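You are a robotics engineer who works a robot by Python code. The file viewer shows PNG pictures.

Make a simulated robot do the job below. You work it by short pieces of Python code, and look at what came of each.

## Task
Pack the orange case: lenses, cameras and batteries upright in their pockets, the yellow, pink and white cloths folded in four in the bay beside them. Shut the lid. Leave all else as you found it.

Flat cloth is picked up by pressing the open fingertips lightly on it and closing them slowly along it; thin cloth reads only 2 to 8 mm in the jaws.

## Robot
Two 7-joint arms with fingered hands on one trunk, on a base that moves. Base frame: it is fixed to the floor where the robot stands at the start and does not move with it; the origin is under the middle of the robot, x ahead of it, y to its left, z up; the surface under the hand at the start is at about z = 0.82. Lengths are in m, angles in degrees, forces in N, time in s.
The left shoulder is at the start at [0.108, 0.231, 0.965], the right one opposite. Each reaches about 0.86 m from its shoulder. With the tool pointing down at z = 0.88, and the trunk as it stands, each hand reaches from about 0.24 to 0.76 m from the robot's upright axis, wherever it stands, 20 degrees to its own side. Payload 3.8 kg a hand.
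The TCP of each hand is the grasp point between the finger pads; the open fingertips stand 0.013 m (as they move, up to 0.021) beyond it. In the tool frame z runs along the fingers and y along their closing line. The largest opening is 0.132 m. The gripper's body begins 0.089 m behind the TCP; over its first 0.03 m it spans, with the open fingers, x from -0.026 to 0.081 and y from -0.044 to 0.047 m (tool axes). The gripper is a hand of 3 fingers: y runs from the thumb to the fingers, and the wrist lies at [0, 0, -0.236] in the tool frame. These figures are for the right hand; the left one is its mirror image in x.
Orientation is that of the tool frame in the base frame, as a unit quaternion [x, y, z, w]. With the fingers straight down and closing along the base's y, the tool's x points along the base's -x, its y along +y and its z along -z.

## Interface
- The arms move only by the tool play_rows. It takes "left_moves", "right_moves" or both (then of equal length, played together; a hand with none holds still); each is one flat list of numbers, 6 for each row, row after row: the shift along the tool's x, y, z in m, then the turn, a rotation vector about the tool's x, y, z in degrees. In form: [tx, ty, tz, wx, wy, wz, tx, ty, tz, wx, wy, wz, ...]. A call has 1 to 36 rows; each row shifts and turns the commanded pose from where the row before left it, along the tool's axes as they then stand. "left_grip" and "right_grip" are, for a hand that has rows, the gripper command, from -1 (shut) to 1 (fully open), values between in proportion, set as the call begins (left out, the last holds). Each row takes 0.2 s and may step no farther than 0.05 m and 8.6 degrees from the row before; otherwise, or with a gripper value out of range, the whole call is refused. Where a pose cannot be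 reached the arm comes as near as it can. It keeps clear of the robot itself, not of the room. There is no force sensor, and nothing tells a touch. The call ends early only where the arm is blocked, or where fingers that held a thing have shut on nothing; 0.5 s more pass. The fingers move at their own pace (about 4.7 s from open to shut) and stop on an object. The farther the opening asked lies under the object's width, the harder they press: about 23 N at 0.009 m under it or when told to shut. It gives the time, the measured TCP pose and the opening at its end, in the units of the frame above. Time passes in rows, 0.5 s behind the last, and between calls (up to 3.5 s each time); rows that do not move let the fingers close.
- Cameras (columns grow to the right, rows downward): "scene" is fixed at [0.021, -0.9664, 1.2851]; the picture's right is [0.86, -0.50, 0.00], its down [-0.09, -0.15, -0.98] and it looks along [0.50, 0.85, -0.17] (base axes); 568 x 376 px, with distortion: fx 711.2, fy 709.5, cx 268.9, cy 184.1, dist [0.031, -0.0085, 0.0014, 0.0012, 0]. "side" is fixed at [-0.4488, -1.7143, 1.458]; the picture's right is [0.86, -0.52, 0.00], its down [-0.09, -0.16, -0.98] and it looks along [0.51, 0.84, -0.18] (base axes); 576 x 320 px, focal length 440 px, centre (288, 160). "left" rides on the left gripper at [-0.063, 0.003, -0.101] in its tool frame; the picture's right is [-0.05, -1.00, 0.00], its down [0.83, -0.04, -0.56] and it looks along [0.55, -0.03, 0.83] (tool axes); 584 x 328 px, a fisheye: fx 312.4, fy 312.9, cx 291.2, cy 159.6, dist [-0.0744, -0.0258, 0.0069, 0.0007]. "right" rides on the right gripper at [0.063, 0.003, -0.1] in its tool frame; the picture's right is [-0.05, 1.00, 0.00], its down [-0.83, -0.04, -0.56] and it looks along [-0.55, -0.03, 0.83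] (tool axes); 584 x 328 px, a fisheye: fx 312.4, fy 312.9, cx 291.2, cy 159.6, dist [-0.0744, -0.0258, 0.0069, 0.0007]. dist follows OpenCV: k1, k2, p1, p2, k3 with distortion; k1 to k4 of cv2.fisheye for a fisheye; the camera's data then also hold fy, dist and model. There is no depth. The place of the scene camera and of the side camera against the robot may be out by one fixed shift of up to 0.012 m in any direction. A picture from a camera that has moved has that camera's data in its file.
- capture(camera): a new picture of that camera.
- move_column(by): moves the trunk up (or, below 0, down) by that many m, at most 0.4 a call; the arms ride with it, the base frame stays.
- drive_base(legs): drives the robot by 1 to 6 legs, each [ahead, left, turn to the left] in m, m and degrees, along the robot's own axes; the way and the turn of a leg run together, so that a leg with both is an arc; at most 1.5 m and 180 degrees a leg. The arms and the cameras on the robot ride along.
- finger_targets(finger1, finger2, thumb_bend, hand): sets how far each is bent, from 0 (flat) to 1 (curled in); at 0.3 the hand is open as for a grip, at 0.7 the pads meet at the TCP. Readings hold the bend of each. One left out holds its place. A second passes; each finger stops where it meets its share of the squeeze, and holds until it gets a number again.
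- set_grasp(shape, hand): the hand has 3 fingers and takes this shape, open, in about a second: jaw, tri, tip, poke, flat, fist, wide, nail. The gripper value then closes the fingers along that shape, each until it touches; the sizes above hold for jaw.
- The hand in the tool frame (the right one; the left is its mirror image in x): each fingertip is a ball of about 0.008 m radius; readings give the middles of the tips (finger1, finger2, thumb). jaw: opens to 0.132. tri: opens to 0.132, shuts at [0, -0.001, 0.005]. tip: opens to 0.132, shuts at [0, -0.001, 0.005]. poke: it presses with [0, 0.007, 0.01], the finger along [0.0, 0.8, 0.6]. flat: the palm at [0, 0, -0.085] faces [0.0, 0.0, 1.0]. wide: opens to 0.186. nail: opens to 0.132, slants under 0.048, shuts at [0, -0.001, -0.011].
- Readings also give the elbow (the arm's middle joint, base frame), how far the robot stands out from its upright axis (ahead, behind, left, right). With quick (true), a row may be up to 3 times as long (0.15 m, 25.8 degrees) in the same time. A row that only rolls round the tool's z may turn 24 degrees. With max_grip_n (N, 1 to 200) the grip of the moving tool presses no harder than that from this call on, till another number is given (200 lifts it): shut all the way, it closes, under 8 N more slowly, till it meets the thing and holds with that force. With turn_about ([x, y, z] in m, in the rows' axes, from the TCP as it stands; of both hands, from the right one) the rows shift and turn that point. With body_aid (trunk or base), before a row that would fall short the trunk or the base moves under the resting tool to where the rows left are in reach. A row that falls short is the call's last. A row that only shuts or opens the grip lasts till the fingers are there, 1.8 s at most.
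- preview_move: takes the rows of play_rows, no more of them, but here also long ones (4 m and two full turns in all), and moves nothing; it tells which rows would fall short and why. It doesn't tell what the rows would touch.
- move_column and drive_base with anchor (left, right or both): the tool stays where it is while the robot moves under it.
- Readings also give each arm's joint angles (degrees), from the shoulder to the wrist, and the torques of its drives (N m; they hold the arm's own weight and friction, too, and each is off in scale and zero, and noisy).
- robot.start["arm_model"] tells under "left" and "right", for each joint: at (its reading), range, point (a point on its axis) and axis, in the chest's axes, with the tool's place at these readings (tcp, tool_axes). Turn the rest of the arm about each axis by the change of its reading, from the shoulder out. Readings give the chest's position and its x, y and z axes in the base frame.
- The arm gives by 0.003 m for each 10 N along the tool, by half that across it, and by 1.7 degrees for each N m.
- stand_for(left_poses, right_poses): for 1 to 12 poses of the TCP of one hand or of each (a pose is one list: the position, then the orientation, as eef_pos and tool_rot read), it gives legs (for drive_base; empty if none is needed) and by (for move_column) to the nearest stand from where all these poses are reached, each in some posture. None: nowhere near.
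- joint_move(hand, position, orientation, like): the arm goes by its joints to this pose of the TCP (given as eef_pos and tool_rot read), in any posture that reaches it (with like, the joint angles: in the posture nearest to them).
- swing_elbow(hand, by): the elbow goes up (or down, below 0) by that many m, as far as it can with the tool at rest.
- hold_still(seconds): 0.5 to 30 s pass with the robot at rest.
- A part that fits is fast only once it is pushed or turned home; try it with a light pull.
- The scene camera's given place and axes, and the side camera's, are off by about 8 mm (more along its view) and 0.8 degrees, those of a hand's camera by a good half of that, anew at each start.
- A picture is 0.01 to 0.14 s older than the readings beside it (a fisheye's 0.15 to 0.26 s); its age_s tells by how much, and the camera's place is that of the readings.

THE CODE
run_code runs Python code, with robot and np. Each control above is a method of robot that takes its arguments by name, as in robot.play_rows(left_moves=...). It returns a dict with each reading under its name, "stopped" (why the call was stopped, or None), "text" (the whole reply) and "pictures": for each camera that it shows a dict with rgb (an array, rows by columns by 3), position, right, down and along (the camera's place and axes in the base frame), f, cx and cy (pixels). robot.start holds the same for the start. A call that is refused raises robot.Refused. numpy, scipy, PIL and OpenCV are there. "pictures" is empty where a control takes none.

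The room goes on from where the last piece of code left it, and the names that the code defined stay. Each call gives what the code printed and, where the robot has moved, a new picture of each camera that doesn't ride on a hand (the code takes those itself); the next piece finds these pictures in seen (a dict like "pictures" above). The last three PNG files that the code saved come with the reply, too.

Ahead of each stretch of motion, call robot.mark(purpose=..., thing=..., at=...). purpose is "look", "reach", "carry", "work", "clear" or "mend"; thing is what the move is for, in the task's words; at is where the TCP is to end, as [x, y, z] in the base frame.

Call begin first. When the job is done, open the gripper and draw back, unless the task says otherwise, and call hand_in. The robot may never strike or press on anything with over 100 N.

Request:
begin()

```text
The code runs in /workdir/runs/start0.
t: 0.0
left_eef_pos: [0.3532, 0.1242, 1.048]
left_tool_rot: [-0.004, 1.0, 0.0, -0.002]
left_grip_width: 0.132
left_shape: jaw
left_bend: [0.3, 0.3, 0.3]
left_fingertips: [[-0.0113, 0.0737, 0.0052], [0.0116, 0.0739, 0.0048], [-0.0001, -0.0752, 0.0037]]
left_joint angles: [164.1, 68.8, -71.6, 106.9, -42.7, 110.9, -4.2]
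left_joint torques: [13.37, -0.59, 4.52, -3.96, 0.12, 0.1, -0.03]
left_elbow: [0.3119, 0.3921, 1.159]
right_eef_pos: [0.4481, -0.2108, 1.0494]
right_tool_rot: [0.0, 1.0, 0.0, -0.004]
right_grip_width: 0.132
right_shape: jaw
right_bend: [0.3, 0.3, 0.3]
right_fingertips: [[0.0122, 0.0735, 0.0044], [-0.0119, 0.0738, 0.0045], [0.0003, -0.075, 0.0041]]
right_joint angles: [164.4, 75.9, -84.3, 93.3, 126.7, -115.3, -30.3]
right_joint torques: [10.94, -1.92, 4.92, -2.18, 0.01, -0.01, -0.05]
right_elbow: [0.2971, -0.424, 1.1429]
trunk travel left (down, up): [-0.243, 0.239]
robot x, y, heading: [0.0011, -0.0005, -0.0]
stands out: [0.5, 0.3, 0.46, 0.49]
chest position: [0.0651, -0.0, 0.9486]
chest axes: [[0.8118, 0.0, -0.5839], [0.0, 1.0, 0.0], [0.5839, 0.0, 0.8118]]
at 0 s; pictures: scene, side
```

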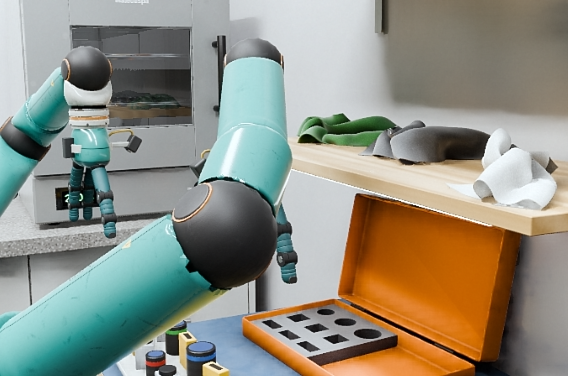

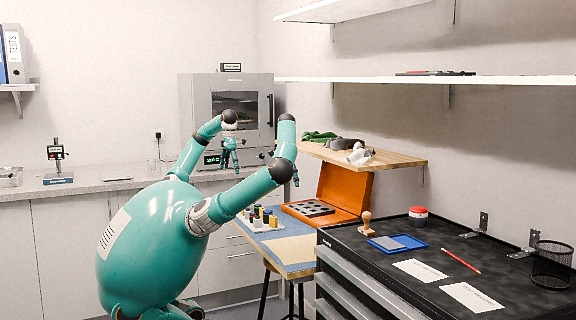

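```python
from PIL import Image
import cv2
def save(pic,name,s=2):
    im=Image.fromarray(pic['rgb'].astype(np.uint8))
    im=im.resize((int(im.width*s),int(im.height*s)),Image.LANCZOS); im.save(name)
P0={}
for c in ['left','right','scene','side']:
    r=robot.capture(camera=c)
    P0[c]=r['pictures'][c]
    print(c,{k:v for k,v in P0[c].items() if k!='rgb'})
print(r['text'])
print(robot.start.keys())
print(robot.start['arm_model'])
save(P0['left'],'l.png',2.5);save(P0['right'],'r.png',2.5);save(P0['scene'],'s.png',2.5)
```

```text
left {'position': array([0.417 , 0.1288, 1.1471]), 'right': array([ 6.030e-02, -9.982e-01, -9.000e-04]), 'down': array([-0.8286, -0.0505,  0.5576]), 'along': array([-0.5566, -0.0328, -0.8301]), 'f': 312.4, 'cx': 291.2, 'cy': 159.6, 'fy': 312.9, 'dist': array([-0.0744, -0.0258,  0.0069,  0.0007]), 'model': 'fisheye', 'age_s': 0.211}
right {'position': array([ 0.3871, -0.2077,  1.1505]), 'right': array([ 5.100e-02,  9.987e-01, -9.000e-04]), 'down': array([ 0.8341, -0.0421,  0.55  ]), 'along': array([ 0.5492, -0.0288, -0.8352]), 'f': 312.4, 'cx': 291.2, 'cy': 159.6, 'fy': 312.9, 'dist': array([-0.0744, -0.0258,  0.0069,  0.0007]), 'model': 'fisheye', 'age_s': 0.218}
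scene {'position': array([ 0.021 , -0.9664,  1.2851]), 'right': array([ 0.8634, -0.5045,  0.    ]), 'down': array([-0.0882, -0.1509, -0.9846]), 'along': array([ 0.4967,  0.8501, -0.1748]), 'f': 711.2, 'cx': 268.9, 'cy': 184.1, 'fy': 709.5, 'dist': array([ 0.031 , -0.0085,  0.0014,  0.0012,  0.    ]), 'model': 'radial', 'age_s': 0.038}
side {'position': array([-0.4488, -1.7143,  1.458 ]), 'right': array([ 0.856, -0.517,  0.   ]), 'down': array([-0.0943, -0.1561, -0.9832]), 'along': array([ 0.5083,  0.8416, -0.1824]), 'f': 439.6, 'cx': 288.0, 'cy': 160.0, 'age_s': 0.039}
taken
dict_keys(['stopped', 'text', 't', 'left_eef_pos', 'left_tool_rot', 'left_grip_width', 'left_shape', 'left_bend', 'left_fingertips', 'left_joint angles', 'left_joint torques', 'left_elbow', 'right_eef_pos', 'right_tool_rot', 'right_grip_width', 'right_shape', 'right_bend', 'right_fingertips', 'right_joint angles', 'right_joint torques', 'right_elbow', 'trunk travel left (down, up)', 'robot x, y, heading', 'stands out', 'chest position', 'chest axes', 'pictures', 'arm_model'])
{'left': {'at': [164.08, 68.81, -71.61, 106.88, -42.74, 110.87, -4.21], 'range': [[-66.0, 170.0], [-23.0, 147.0], [-147.0, 147.0], [2.0, 144.0], [-164.0, 164.0], [-115.0, 115.0], [-172.0, 172.0]], 'point': [[0.02, 0.1739, 0.0], [0.0256, 0.2311, 0.0382], [0.0421, 0.2865, 0.1158], [0.0776, 0.392, 0.3143], [0.0678, 0.3126, 0.3739], [0.0385, 0.1241, 0.4414], [0.0705, 0.1241, 0.3966]], 'axis': [[0.0, -0.9553, -0.2955], [-0.9616, -0.0811, 0.2621], [-0.1703, -0.5725, -0.802], [0.9804, -0.1805, -0.0793], [0.1446, 0.9316, -0.3336], [0.811, 0.0816, 0.5793], [-0.5812, -0.0008, 0.8138]], 'slides': [False, False, False, False, False, False, False], 'tcp': [0.1759, 0.1243, 0.249], 'tool_axes': [[-0.8137, -0.0083, -0.5812], [-0.0072, 1.0, -0.0041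], [0.5812, 0.0008, -0.8138]]}, 'right': {'at': [164.45, 75.87, -84.3, 93.28, 126.73, -115.34, -30.29], 'range': [[-66.0, 170.0], [-23.0, 147.0], [-147.0, 147.0], [2.0, 144.0], [-164.0, 164.0], [-115.0, 115.0], [-172.0, 172.0]], 'point': [[0.02, -0.1739, 0.0], [0.0255, -0.2311, 0.0383], [0.039, -0.2957, 0.1089], [0.0743, -0.4245, 0.2933], [0.0905, -0.3686, 0.3742], [0.1156, -0.2105, 0.4981], [0.1474, -0.2106, 0.4532]], 'axis': [[0.0, -0.9553, 0.2955], [0.9634, -0.0792, -0.2562], [0.1394, -0.6681, 0.7309], [-0.9814, 0.0054, 0.192], [0.124, 0.781, 0.6121], [0.7044, -0.5038, 0.5], [0.5785, -0.0007, -0.8157]], 'slides': [False, False, False, False, False, False, False], 'tcp': [0.2523, -0.2107, 0.3053], 'tool_axes': [[-0.8157, -0.0008, -0.5785], [-0.0003, 1.0, -0.001], [0.5785, -0.0007, -0.8157]]}}
at 0 s; pictures: l.png, r.png, s.png
```

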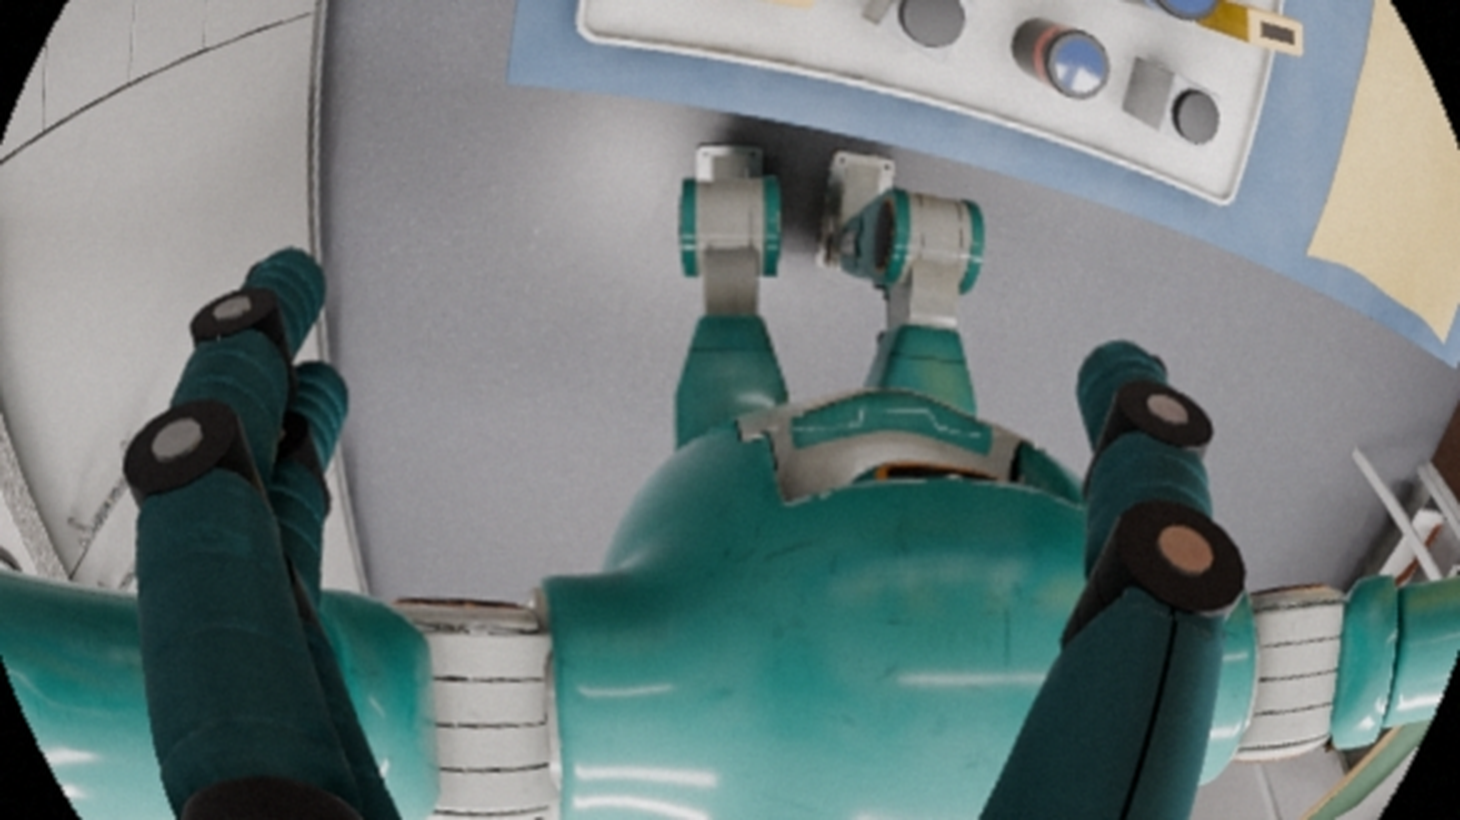

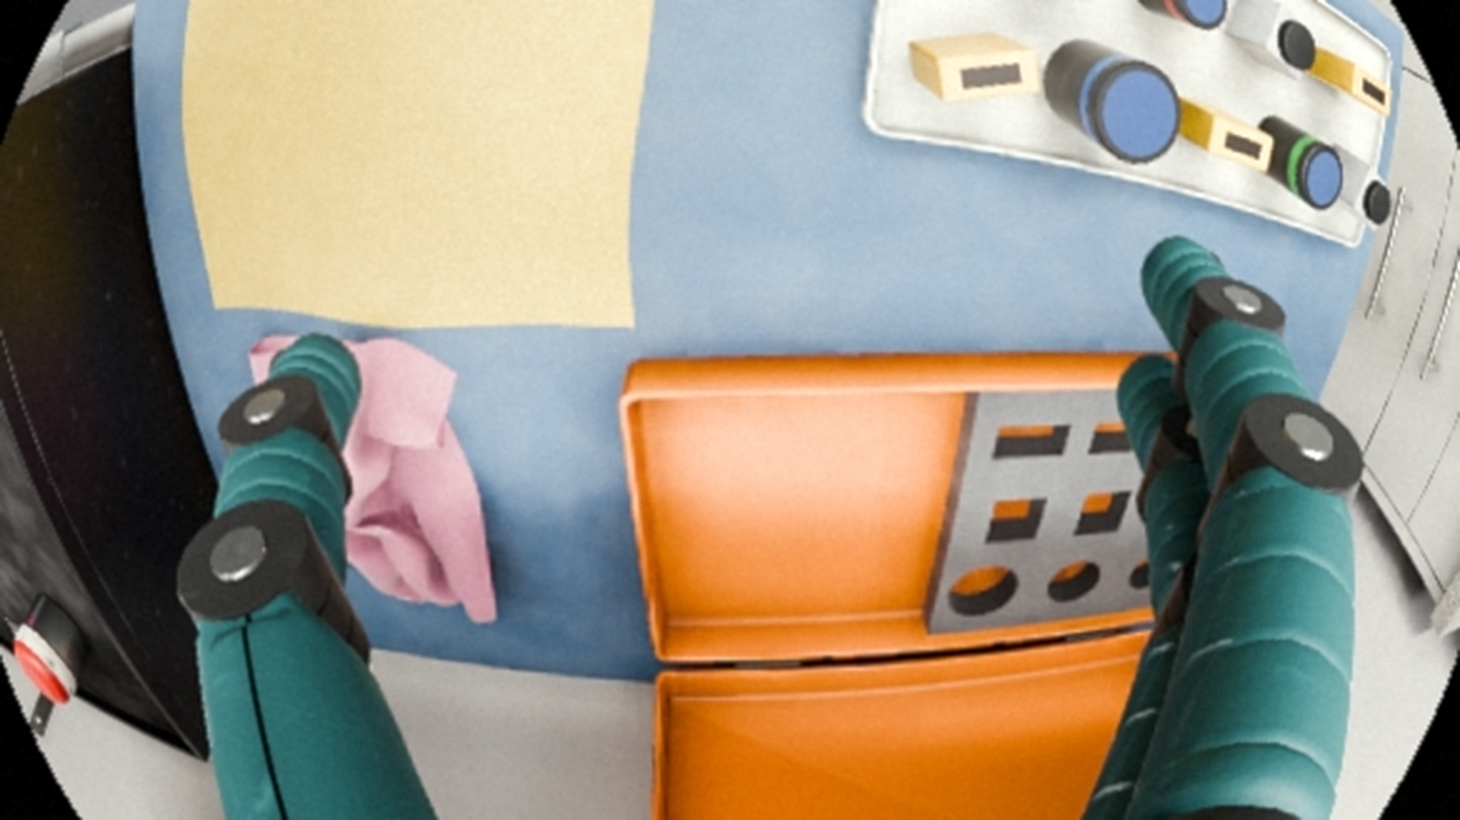

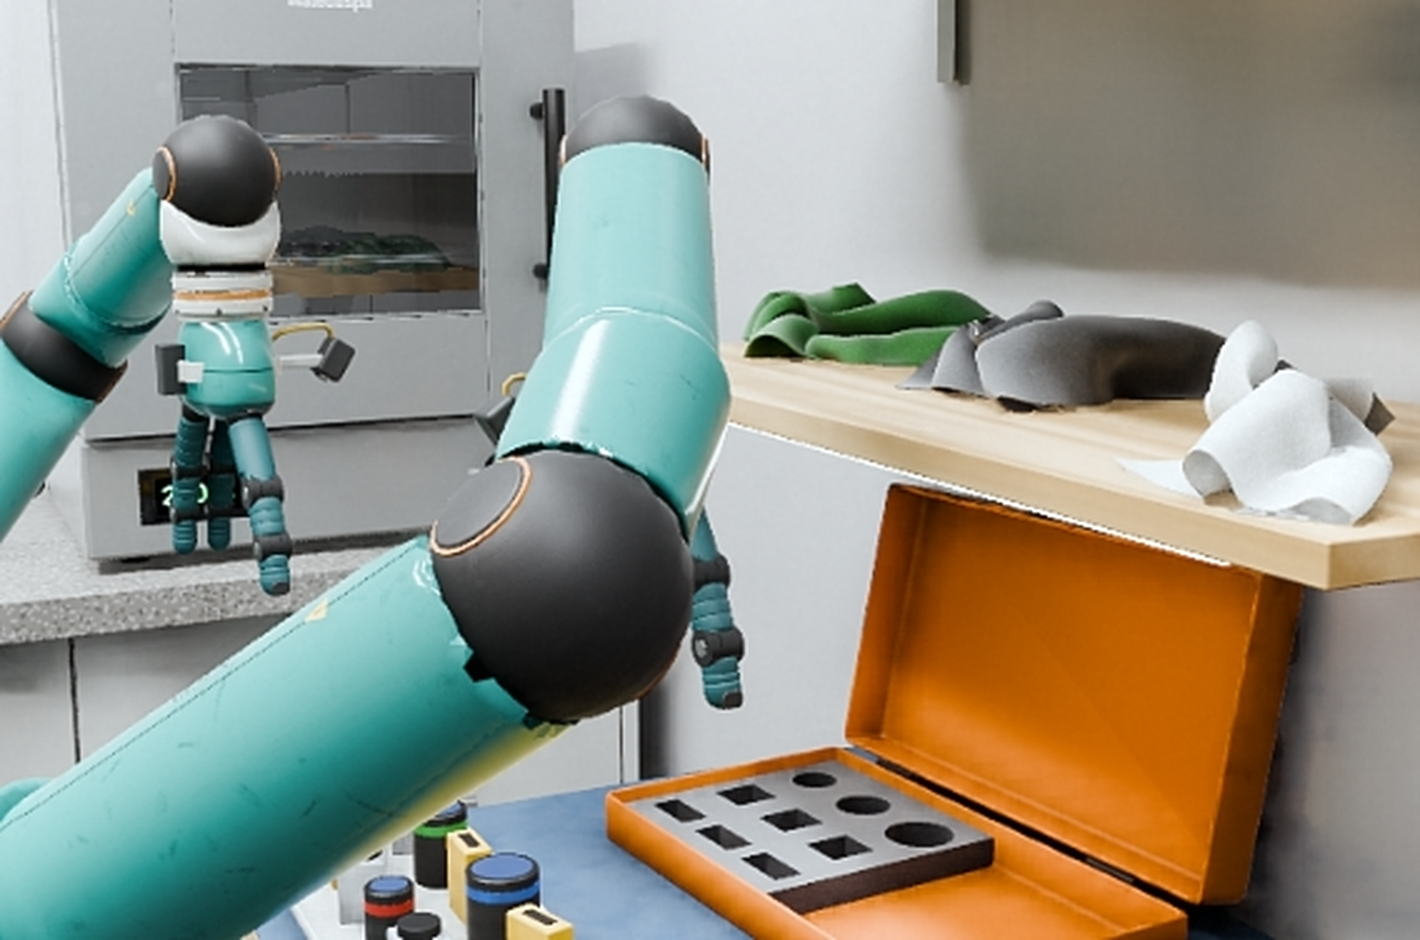

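```python
from scipy.spatial.transform import Rotation as Rot
def cam(p):
    return np.array(p['position']),np.array([p['right'],p['down'],p['along']])
def ray(p,uv):
    uv=np.atleast_2d(np.array(uv,float))
    K=np.array([[p['f'],0,p['cx']],[0,p.get('fy',p['f']),p['cy']],[0,0,1]])
    m=p.get('model')
    if m=='fisheye':
        xd=(uv[:,0]-K[0,2])/K[0,0]; yd=(uv[:,1]-K[1,2])/K[1,1]
        td=np.hypot(xd,yd); k=p['dist']
        ths=np.linspace(0,1.45,3000); tds=ths*(1+k[0]*ths**2+k[1]*ths**4+k[2]*ths**6+k[3]*ths**8)
        th=np.interp(td,tds,ths)
        s=np.sin(th)/np.maximum(td,1e-9)
        d=np.stack([xd*s,yd*s,np.cos(th)],1)
    else:
        n=cv2.undistortPoints(uv.reshape(-1,1,2),K,np.array(p.get('dist',np.zeros(5)))).reshape(-1,2)
        d=np.c_[n,np.ones(len(n))]
    o,R=cam(p); d=d@R; d/=np.linalg.norm(d,axis=1,keepdims=True)
    return o,d
def proj(p,X):
    X=np.atleast_2d(np.array(X,float)); o,R=cam(p); c=(X-o)@R.T
    fx,fy=p['f'],p.get('fy',p['f'])
    if p.get('model')=='fisheye':
        r=np.hypot(c[:,0],c[:,1]); th=np.arctan2(r,c[:,2]); k=p['dist']
        td=th*(1+k[0]*th**2+k[1]*th**4+k[2]*th**6+k[3]*th**8)
        td=np.where(th>1.45,10,td)
        s=td/np.maximum(r,1e-12)
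        return np.stack([fx*c[:,0]*s+p['cx'],fy*c[:,1]*s+p['cy']],1)
    x=c[:,0]/c[:,2];y=c[:,1]/c[:,2];r2=x*x+y*y
    k=p.get('dist',np.zeros(5))
    rad=1+k[0]*r2+k[1]*r2**2+k[4]*r2**3
    xd=x*rad+2*k[2]*x*y+k[3]*(r2+2*x*x); yd=y*rad+k[2]*(r2+2*y*y)+2*k[3]*x*y
    return np.stack([fx*xd+p['cx'],fy*yd+p['cy']],1)
def onz(p,uv,z):
    o,d=ray(p,uv); return o+d*((z-o[2])/d[:,2])[:,None]
def tri(obs):
    A=np.zeros((3,3));b=np.zeros(3);L=[]
    for p,uv in obs:
        o,d=ray(p,uv);d=d[0];M=np.eye(3)-np.outer(d,d);A+=M;b+=M@o;L.append((o,M))
    X=np.linalg.solve(A,b)
    return X,[round(float(np.linalg.norm(M@(X-o))),4) for o,M in L]
def ortho(p,z,xr=(0.2,0.85),yr=(-0.6,0.35),res=0.0008,name=None,grid=0.05):
    # picture: up=+x, left=+y
    xs=np.arange(xr[1],xr[0],-res); ys=np.arange(yr[1],yr[0],-res)
    Y,X=np.meshgrid(ys,xs)
    uv=proj(p,np.stack([X.ravel(),Y.ravel(),np.full(X.size,z)],1)).astype(np.float32)
    im=cv2.remap(p['rgb'].astype(np.uint8),uv[:,0].reshape(X.shape),uv[:,1].reshape(X.shape),cv2.INTER_CUBIC)
    im=np.ascontiguousarray(im)
    if grid:
        ov=im.copy()
        for x in np.arange(np.ceil(xr[0]/grid)*grid,xr[1],grid):
            r=int(round((xr[1]-x)/res)); cv2.line(ov,(0,r),(im.shape[1],r),(255,255,255),1)
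        for y in np.arange(np.ceil(yr[0]/grid)*grid,yr[1],grid):
            c=int(round((yr[1]-y)/res)); cv2.line(ov,(c,0),(c,im.shape[0]),(255,255,255),1)
        im=cv2.addWeighted(ov,0.35,im,0.65,0)
        for x in np.arange(np.ceil(xr[0]/grid)*grid,xr[1],grid):
            r=int(round((xr[1]-x)/res)); cv2.putText(im,'%.2f'%x,(2,r-2),0,0.45,(255,0,0),1)
        for y in np.arange(np.ceil(yr[0]/grid)*grid,yr[1],grid):
            c=int(round((yr[1]-y)/res)); cv2.putText(im,'%.2f'%y,(c+2,12),0,0.45,(255,0,0),1)
    if name: Image.fromarray(im).save(name)
    return im
def crop(p,box,name,s=5,ticks=10):
    x0,y0,x1,y1=box
    im=p['rgb'].astype(np.uint8)[y0:y1,x0:x1]
    im=cv2.resize(im,None,fx=s,fy=s,interpolation=cv2.INTER_CUBIC)
    im=np.ascontiguousarray(im)
    for x in range((x0//ticks+1)*ticks,x1,ticks):
        c=int((x-x0+0.5)*s); cv2.line(im,(c,0),(c,6),(255,0,0),1)
        if x%(2*ticks)==0: cv2.putText(im,str(x),(c-12,18),0,0.4,(255,0,0),1)
    for y in range((y0//ticks+1)*ticks,y1,ticks):
        c=int((y-y0+0.5)*s); cv2.line(im,(0,c),(6,c),(255,0,0),1)
        if y%(2*ticks)==0: cv2.putText(im,str(y),(8,c+4),0,0.4,(255,0,0),1)
    if name: Image.fromarray(im).save(name)
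    return im
crop(P0['side'],(200,90,450,320),'a.png',5)
ortho(P0['right'],0.82,name='b.png')
ortho(P0['left'],0.82,name='c.png')
```

```text
at 0 s; pictures: a.png, b.png, c.png
```

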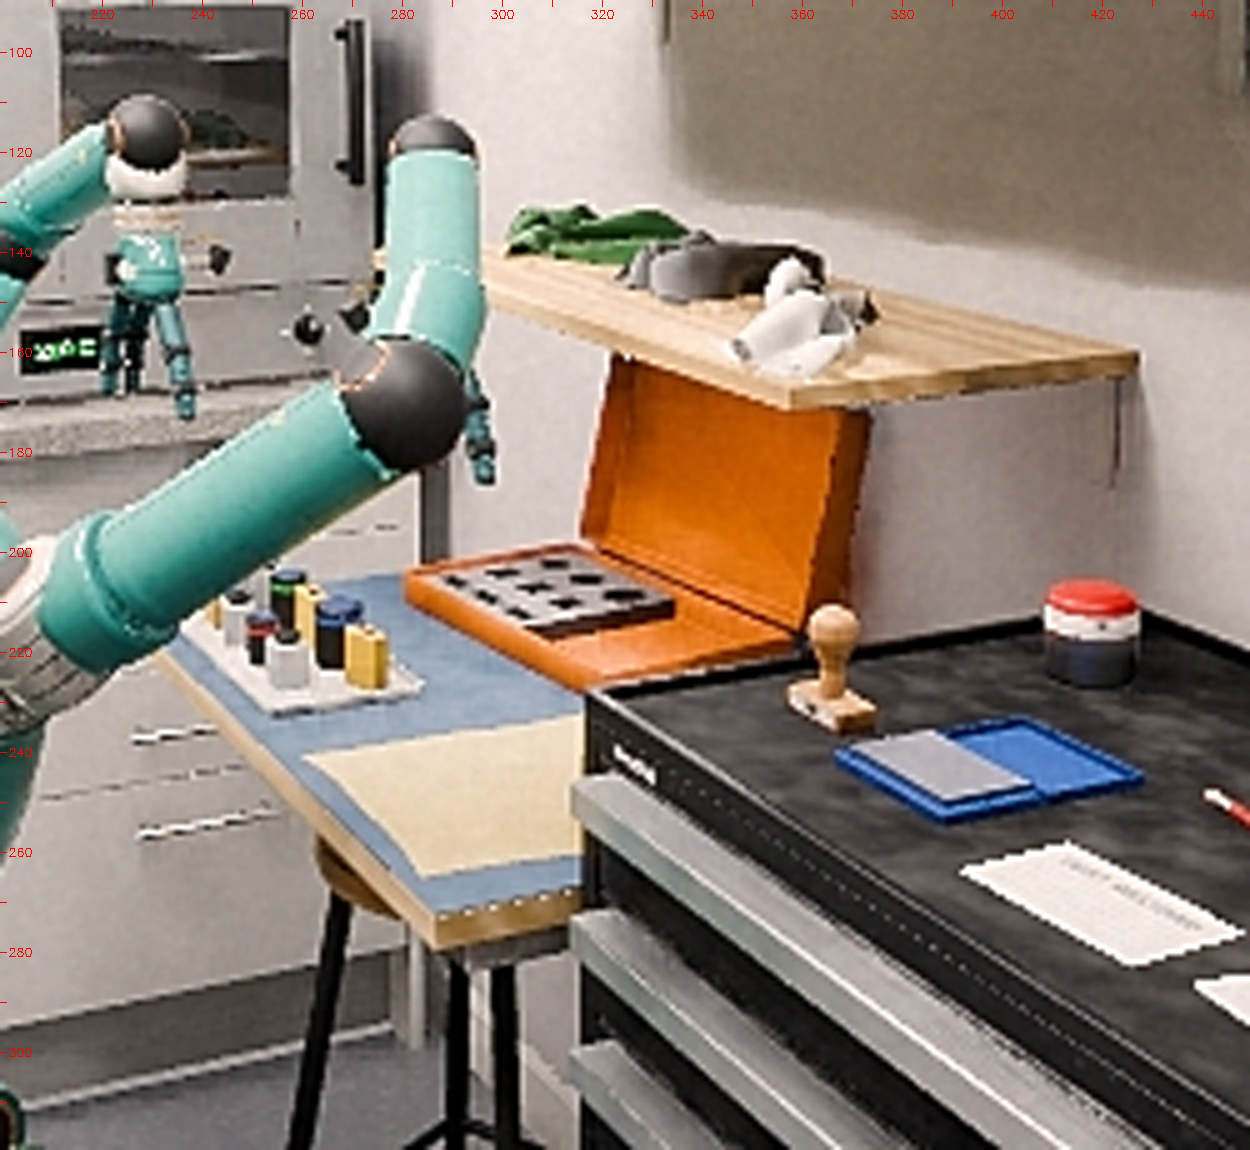

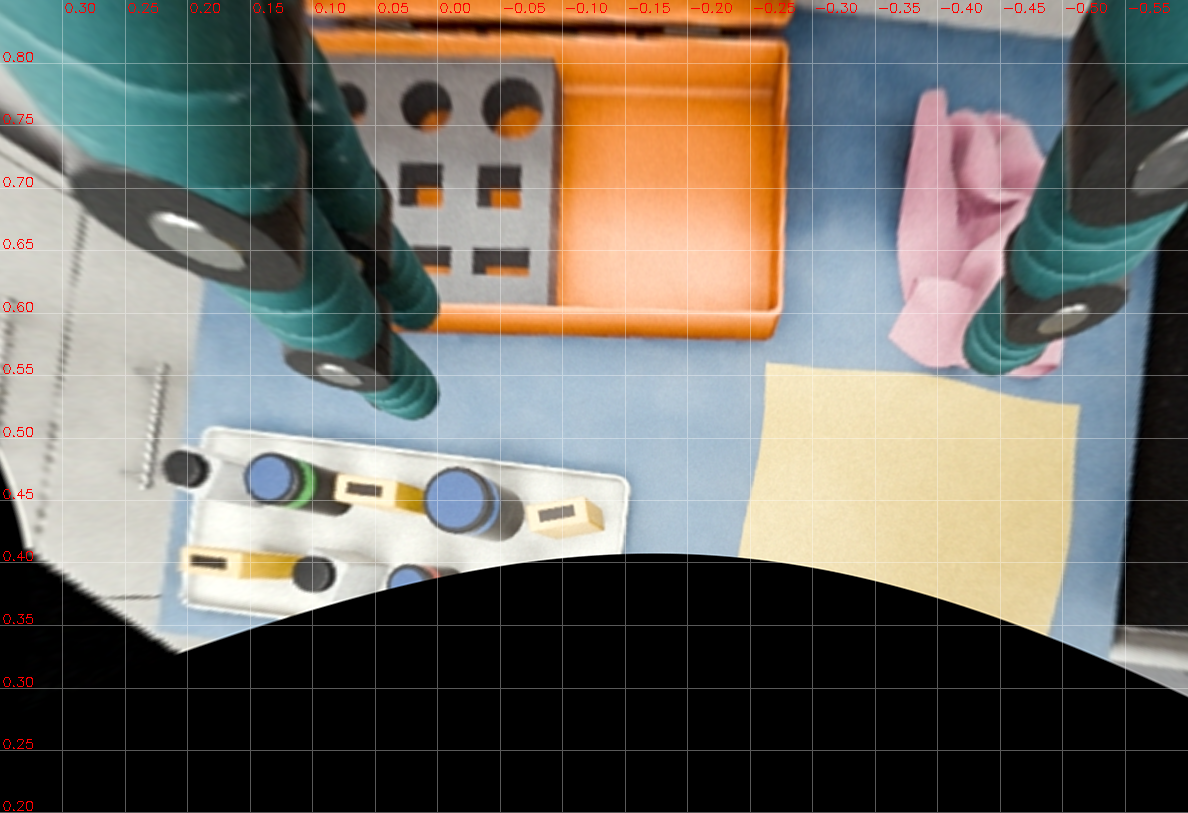

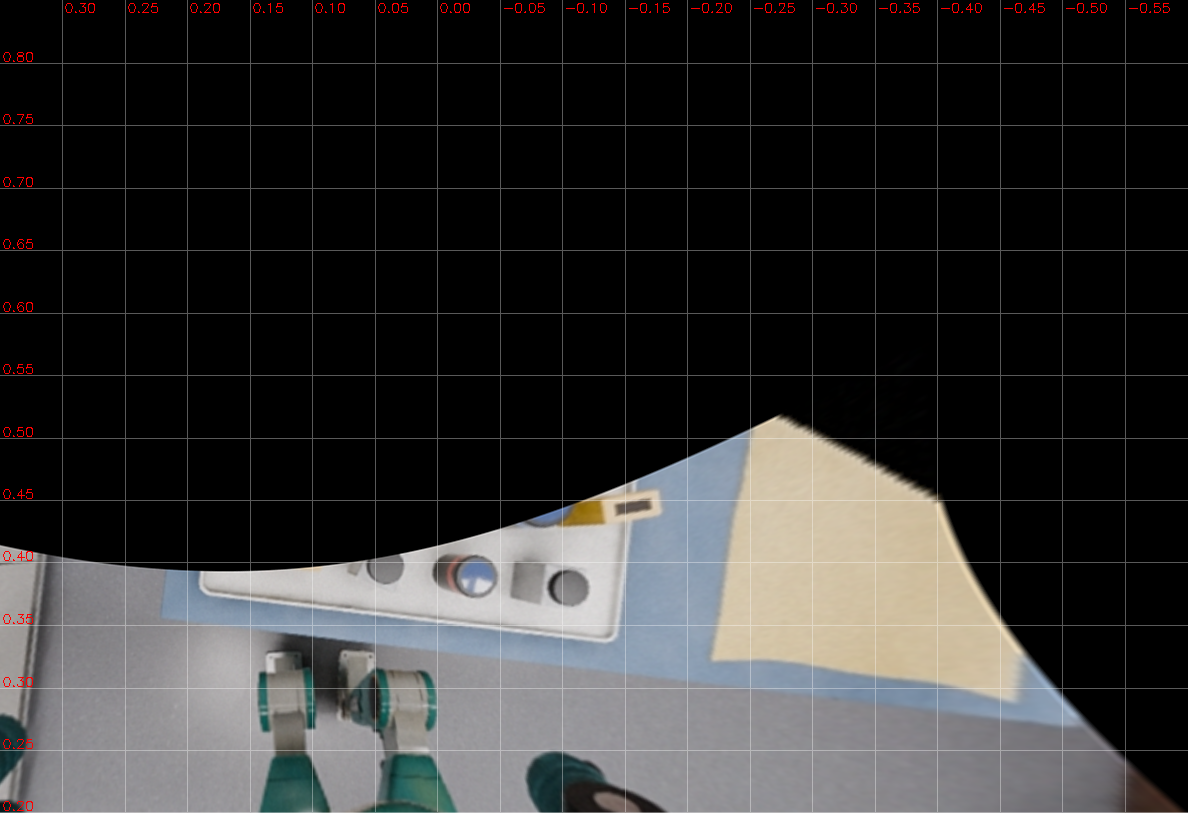

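```python
crop(P0['scene'],(225,170,568,376),'a.png',4)
crop(P0['scene'],(90,290,260,376),'b.png',8)
crop(P0['right'],(330,0,584,130),'c.png',6)
print(tri([(P0['scene'],(532,217)),(P0['side'],(357.3,167.5))]))
print(tri([(P0['scene'],(243,317)),(P0['side'],(280,203))]))
print(tri([(P0['scene'],(356,194)),(P0['side'],(322,160.5))]))
print(tri([(P0['scene'],(201,346)),(P0['right'],(455,44))]))
```

```text
(array([ 0.5435501 , -0.54248524,  1.14656692]), [0.0033, 0.0033])
(array([ 0.45787864, -0.14773498,  0.93563408]), [0.0004, 0.0004])
(array([1.03776782, 0.36178419, 0.97464057]), [0.0081, 0.0081])
(array([ 0.44368689, -0.03700015,  0.85637828]), [0.0014, 0.0014])
at 0 s; pictures: a.png, b.png, c.png
```

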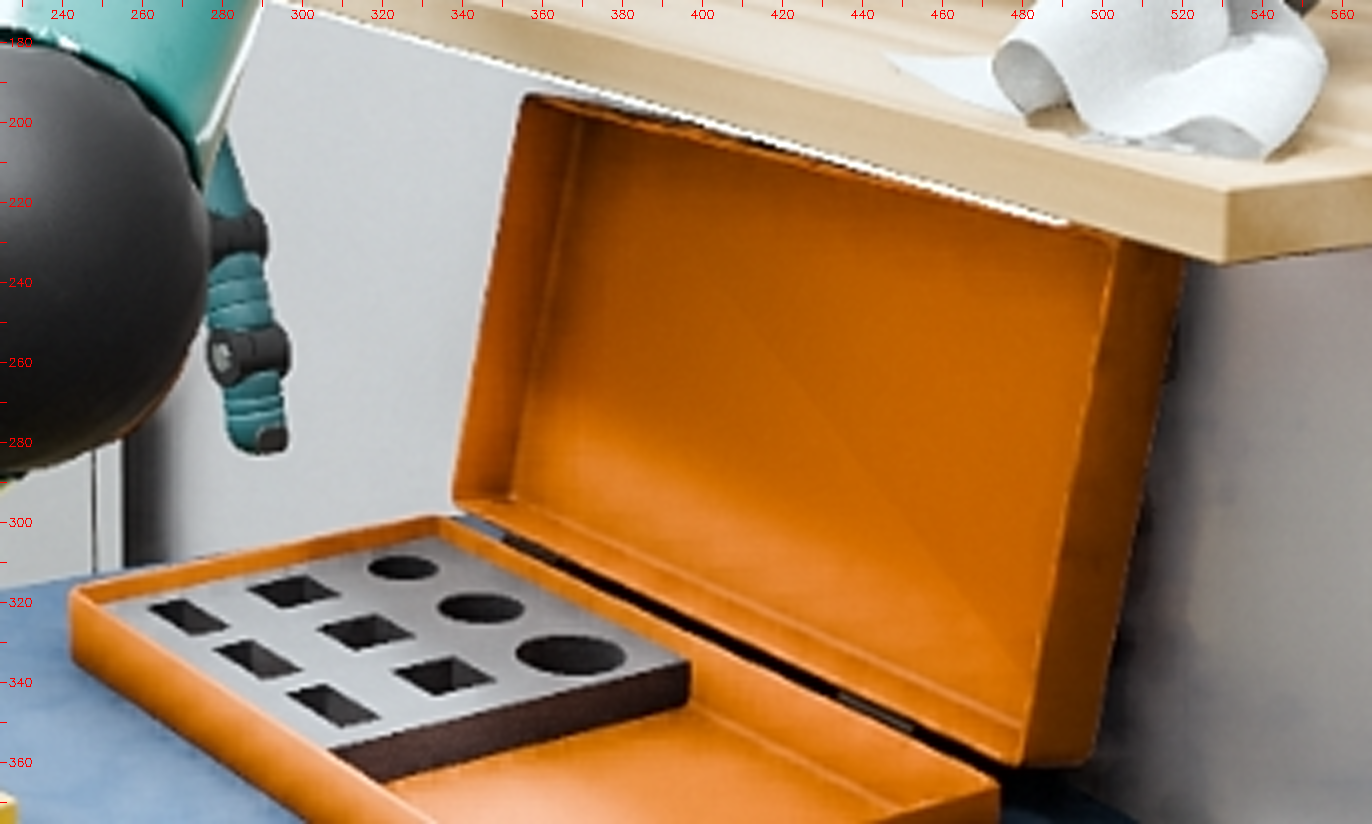

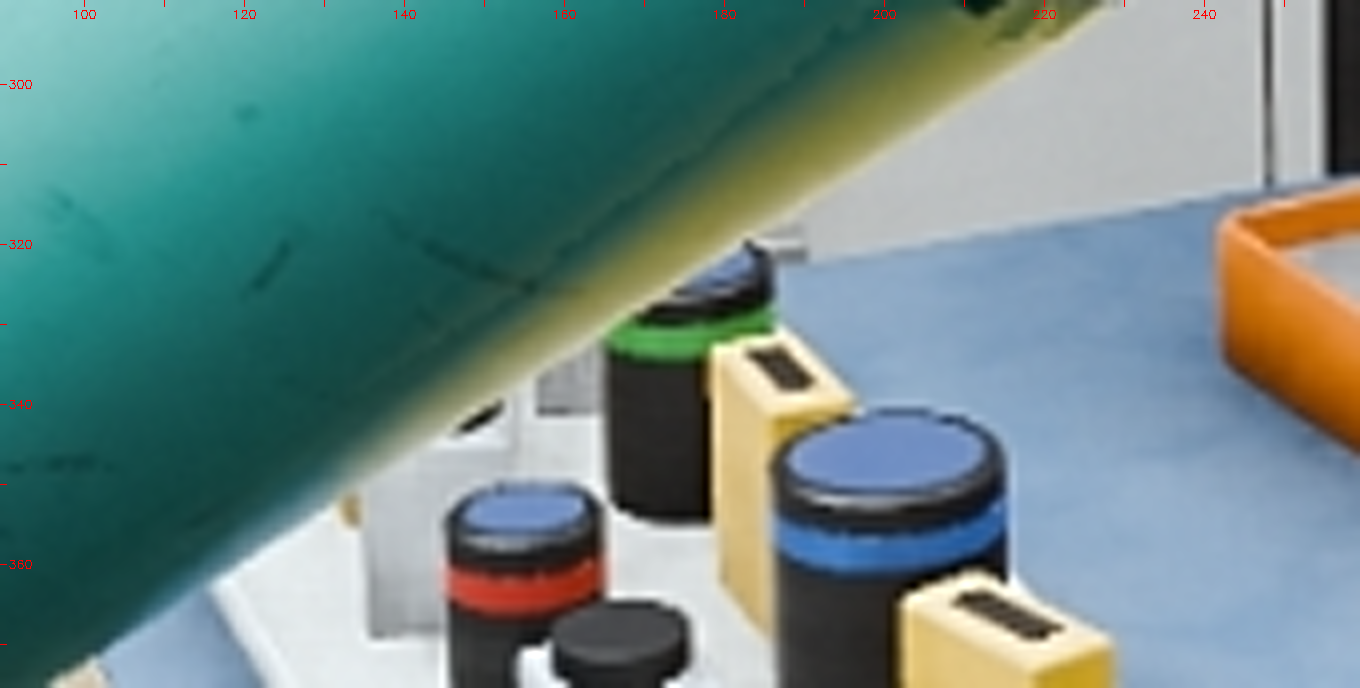

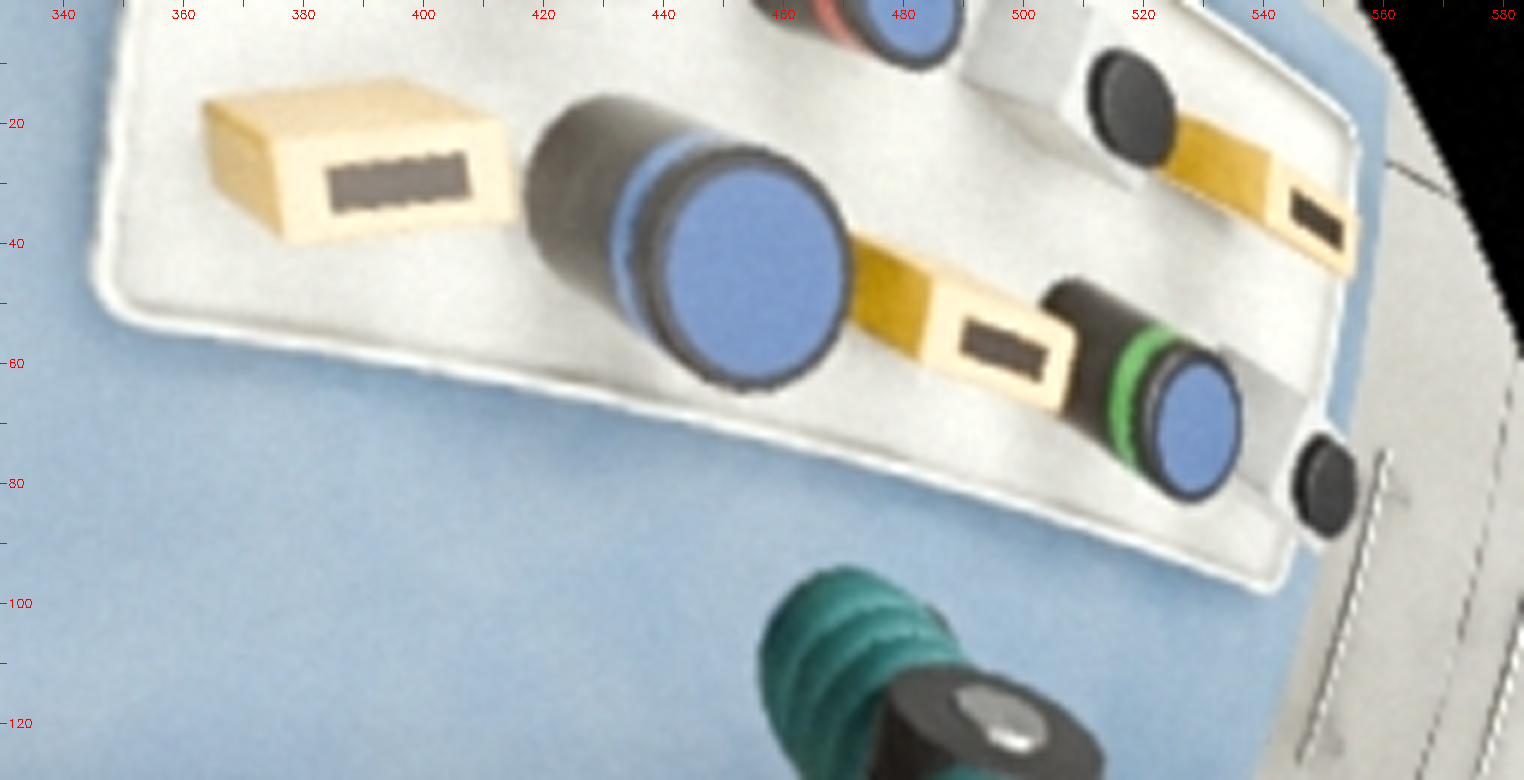

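```python
crop(P0['left'],(220,0,584,150),'a.png',4)
crop(P0['right'],(240,130,480,290),'b.png',6)
S,R_,L_,D=P0['scene'],P0['right'],P0['left'],P0['side']
print('blue',tri([(S,(200.5,346.3)),(R_,(455.5,45))]))
print('bat1',tri([(S,(215.3,366.3)),(R_,(396,30)),(L_,(511,13.5))]))
print('bat1 RL',tri([(R_,(396,30)),(L_,(511,13.5))]))
print('bat2',tri([(S,(187,335.5)),(R_,(497,57.5))]))
print('red',tri([(S,(155,353.3)),(R_,(481.5,1)),(L_,(431,25))]))
print('red',tri([(R_,(481.5,1)),(L_,(431,25))]))
print('cam',tri([(R_,(518.5,17.5)),(L_,(372,6))]))
print('cam0',tri([(S,(167,368.5)),(L_,(478,46))]))
print('pocket big',tri([(S,(367,333)),(R_,(393,236))]))
print('pocket mid',tri([(S,(344.7,321.3)),(R_,(429,232))]))
print('pocket cam',tri([(S,(335.7,338.5)),(R_,(406.5,207.5))]))
print('pocket bat',tri([(S,(308,345.7)),(R_,(412.5,176))]))
print('cloth corner',tri([(D,(260.5,240.5)),(L_,(523,101.5))]))
print('cloth corner',tri([(D,(283.5,264.5)),(L_,(578,137))]))
```

```text
blue (array([ 0.44444872, -0.03508093,  0.85498951]), [0.0008, 0.0008])
bat1 (array([ 0.43492636, -0.11381159,  0.8616222 ]), [0.0059, 0.0047, 0.0074])
bat1 RL (array([ 0.43592486, -0.11224209,  0.87017659]), [0.0041, 0.0041])
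bat2 (array([0.45378502, 0.03810078, 0.84483144]), [0.0013, 0.0013])
red (array([ 0.38657224, -0.00808269,  0.85410059]), [0.0077, 0.0078, 0.008])
red (array([ 0.38918905, -0.00785092,  0.86630598]), [0.0043, 0.0043])
cam (array([0.39522258, 0.05514235, 0.86694473]), [0.005, 0.005])
cam0 (array([ 0.37897263, -0.07876375,  0.85291948]), [0.0054, 0.0054])
pocket big (array([ 0.74412296, -0.06441129,  0.82979379]), [0.0052, 0.0052])
pocket mid (array([0.74690574, 0.00207491, 0.82794649]), [0.0054, 0.0054])
pocket cam (array([ 0.68889151, -0.0511832 ,  0.82564069]), [0.0046, 0.0046])
pocket bat (array([ 0.63281846, -0.0519253 ,  0.82410597]), [0.0038, 0.0038])
cloth corner (array([ 0.32223336, -0.22292072,  0.81858008]), [0.0007, 0.0007])
cloth corner (array([ 0.28697164, -0.46875617,  0.81817365]), [0.0017, 0.0017])
at 0 s; pictures: a.png, b.png
```

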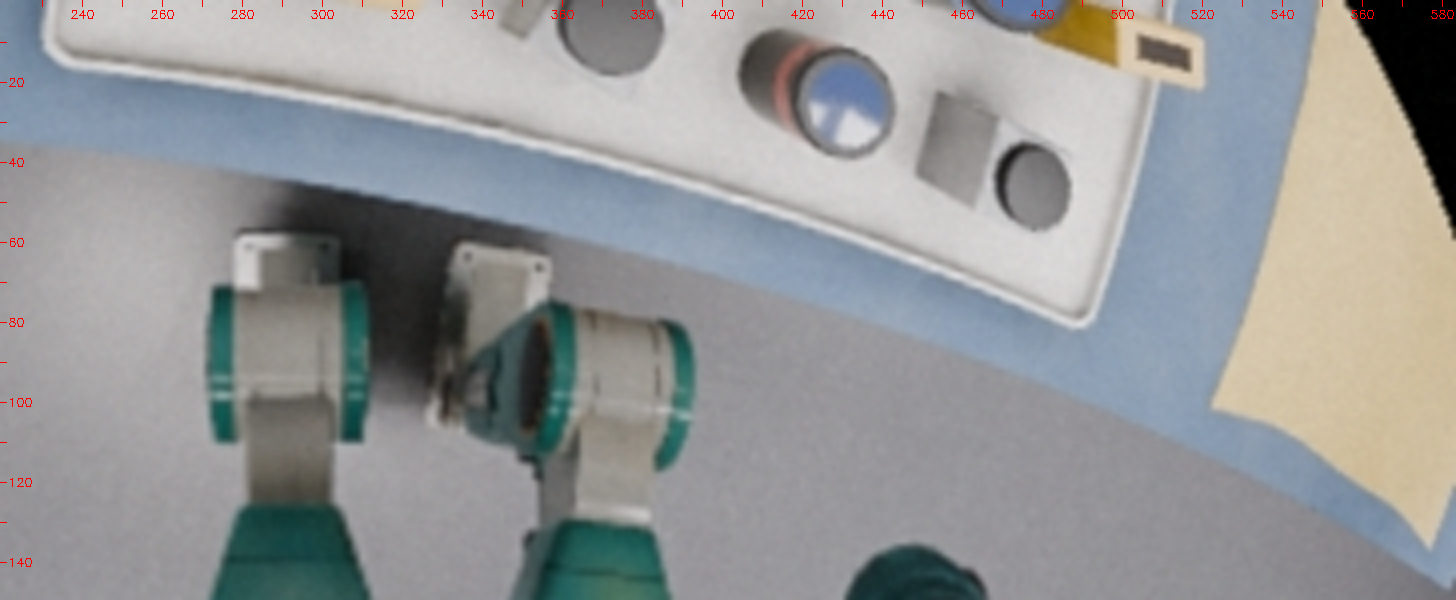

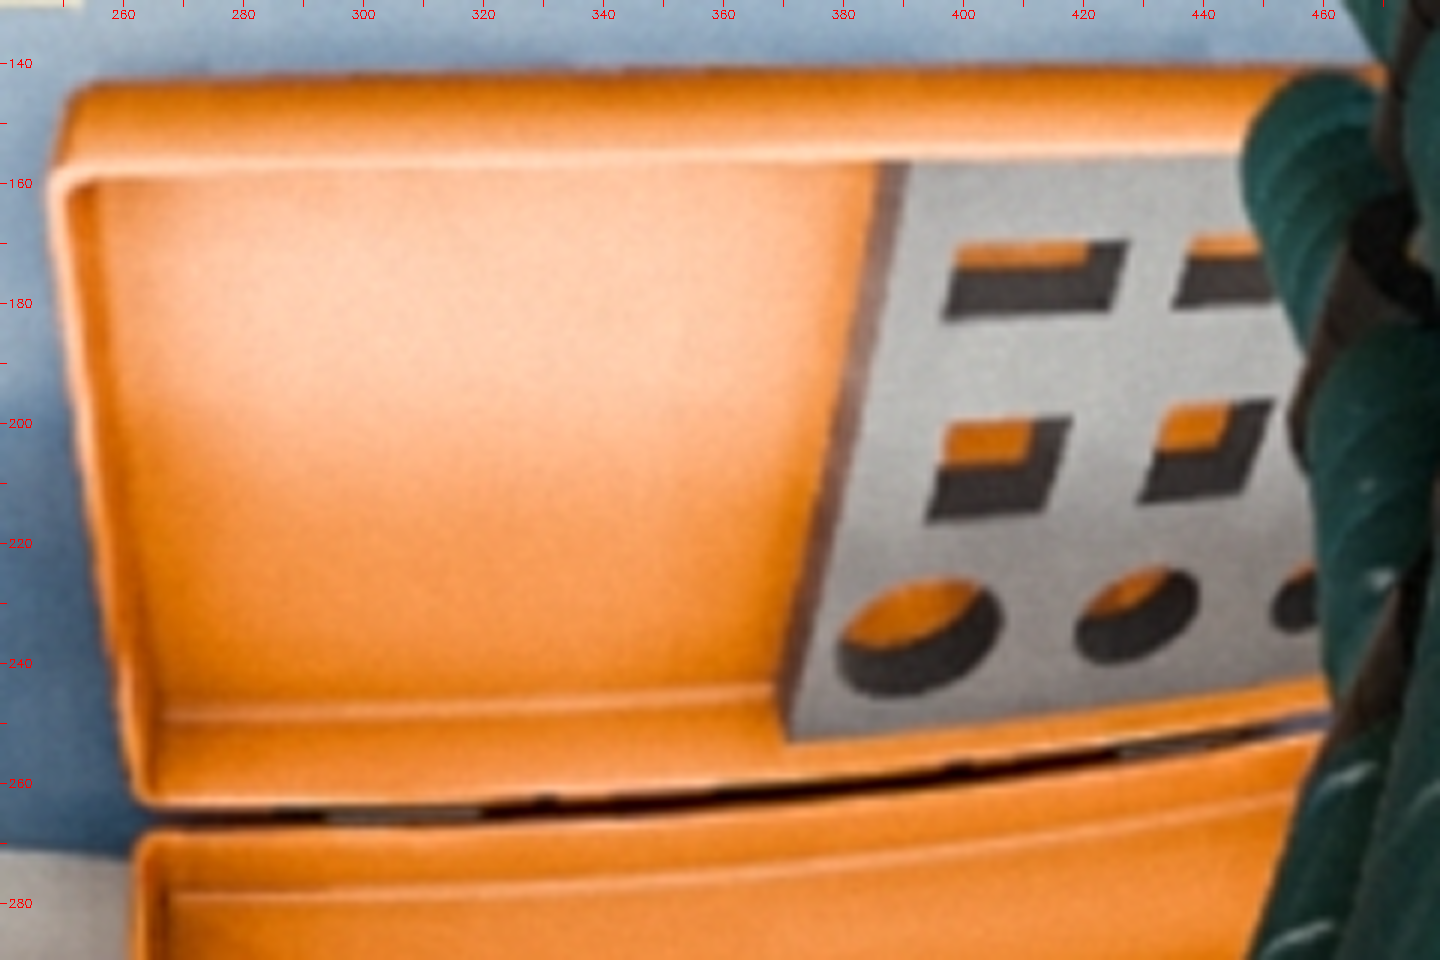

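```python
st=robot.start
def pose(r,h):
    return np.array(r[h+'_eef_pos']),Rot.from_quat(r[h+'_tool_rot'])
def tips(r,h):
    p,R=pose(r,h); return p+R.apply(np.array(r[h+'_fingertips']))
def overlay(p,pts,box,name,s=5,rad=None):
    im=crop(p,box,None,s)
    for X in pts:
        u,v=proj(p,X)[0]
        c=(int((u-box[0]+0.5)*s),int((v-box[1]+0.5)*s))
        cv2.drawMarker(im,c,(255,0,255),cv2.MARKER_CROSS,10,1)
        if rad:
            cv2.circle(im,c,int(rad*p['f']/np.linalg.norm(X-p['position'])*s),(255,255,0),1)
    Image.fromarray(im).save(name)
pts=[]
for h in ['left','right']:
    p,R=pose(st,h); pts+=list(tips(st,h))+[p+R.apply([0,0,-0.236]),np.array(st[h+'_elbow'])]
for X in pts: print(np.round(X,4),proj(S,X).round(1),proj(D,X).round(1))
overlay(S,pts,(0,30,320,300),'a.png',4,0.008)
overlay(D,pts,(190,100,320,200),'b.png',10,0.008)
overlay(R_,tips(st,'right'),(60,70,560,260),'c.png',3,0.008)
```

```text
[0.3639 0.198  1.0428] [[ 96.4 203.5]] [[226.6 166.9]]
[0.341  0.198  1.0432] [[ 82.9 204.6]] [[222.1 167.3]]
[0.3539 0.049  1.0443] [[119.4 220.3]] [[237.8 172.5]]
[0.3541 0.1242 1.284 ] [[97.8 58.8]] [[229.8 117.6]]
[0.3119 0.3921 1.159 ] [[ 34.7 126.9]] [[201.1 138.8]]
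[ 0.4359 -0.1373  1.0451] [[224.  239.7]] [[274.2 178.1]]
[ 0.46   -0.137   1.0448] [[239.8 237.6]] [[279.1 177.5]]
[ 0.4478 -0.2858  1.0453] [[290.4 265.8]] [[295.3 184.9]]
[ 0.45   -0.2108  1.2854] [[259.9  57.9]] [[286.  122.5]]
[ 0.2971 -0.424   1.1429] [[228.7 222.6]] [[279.7 171. ]]
at 0 s; pictures: a.png, b.png, c.png
```

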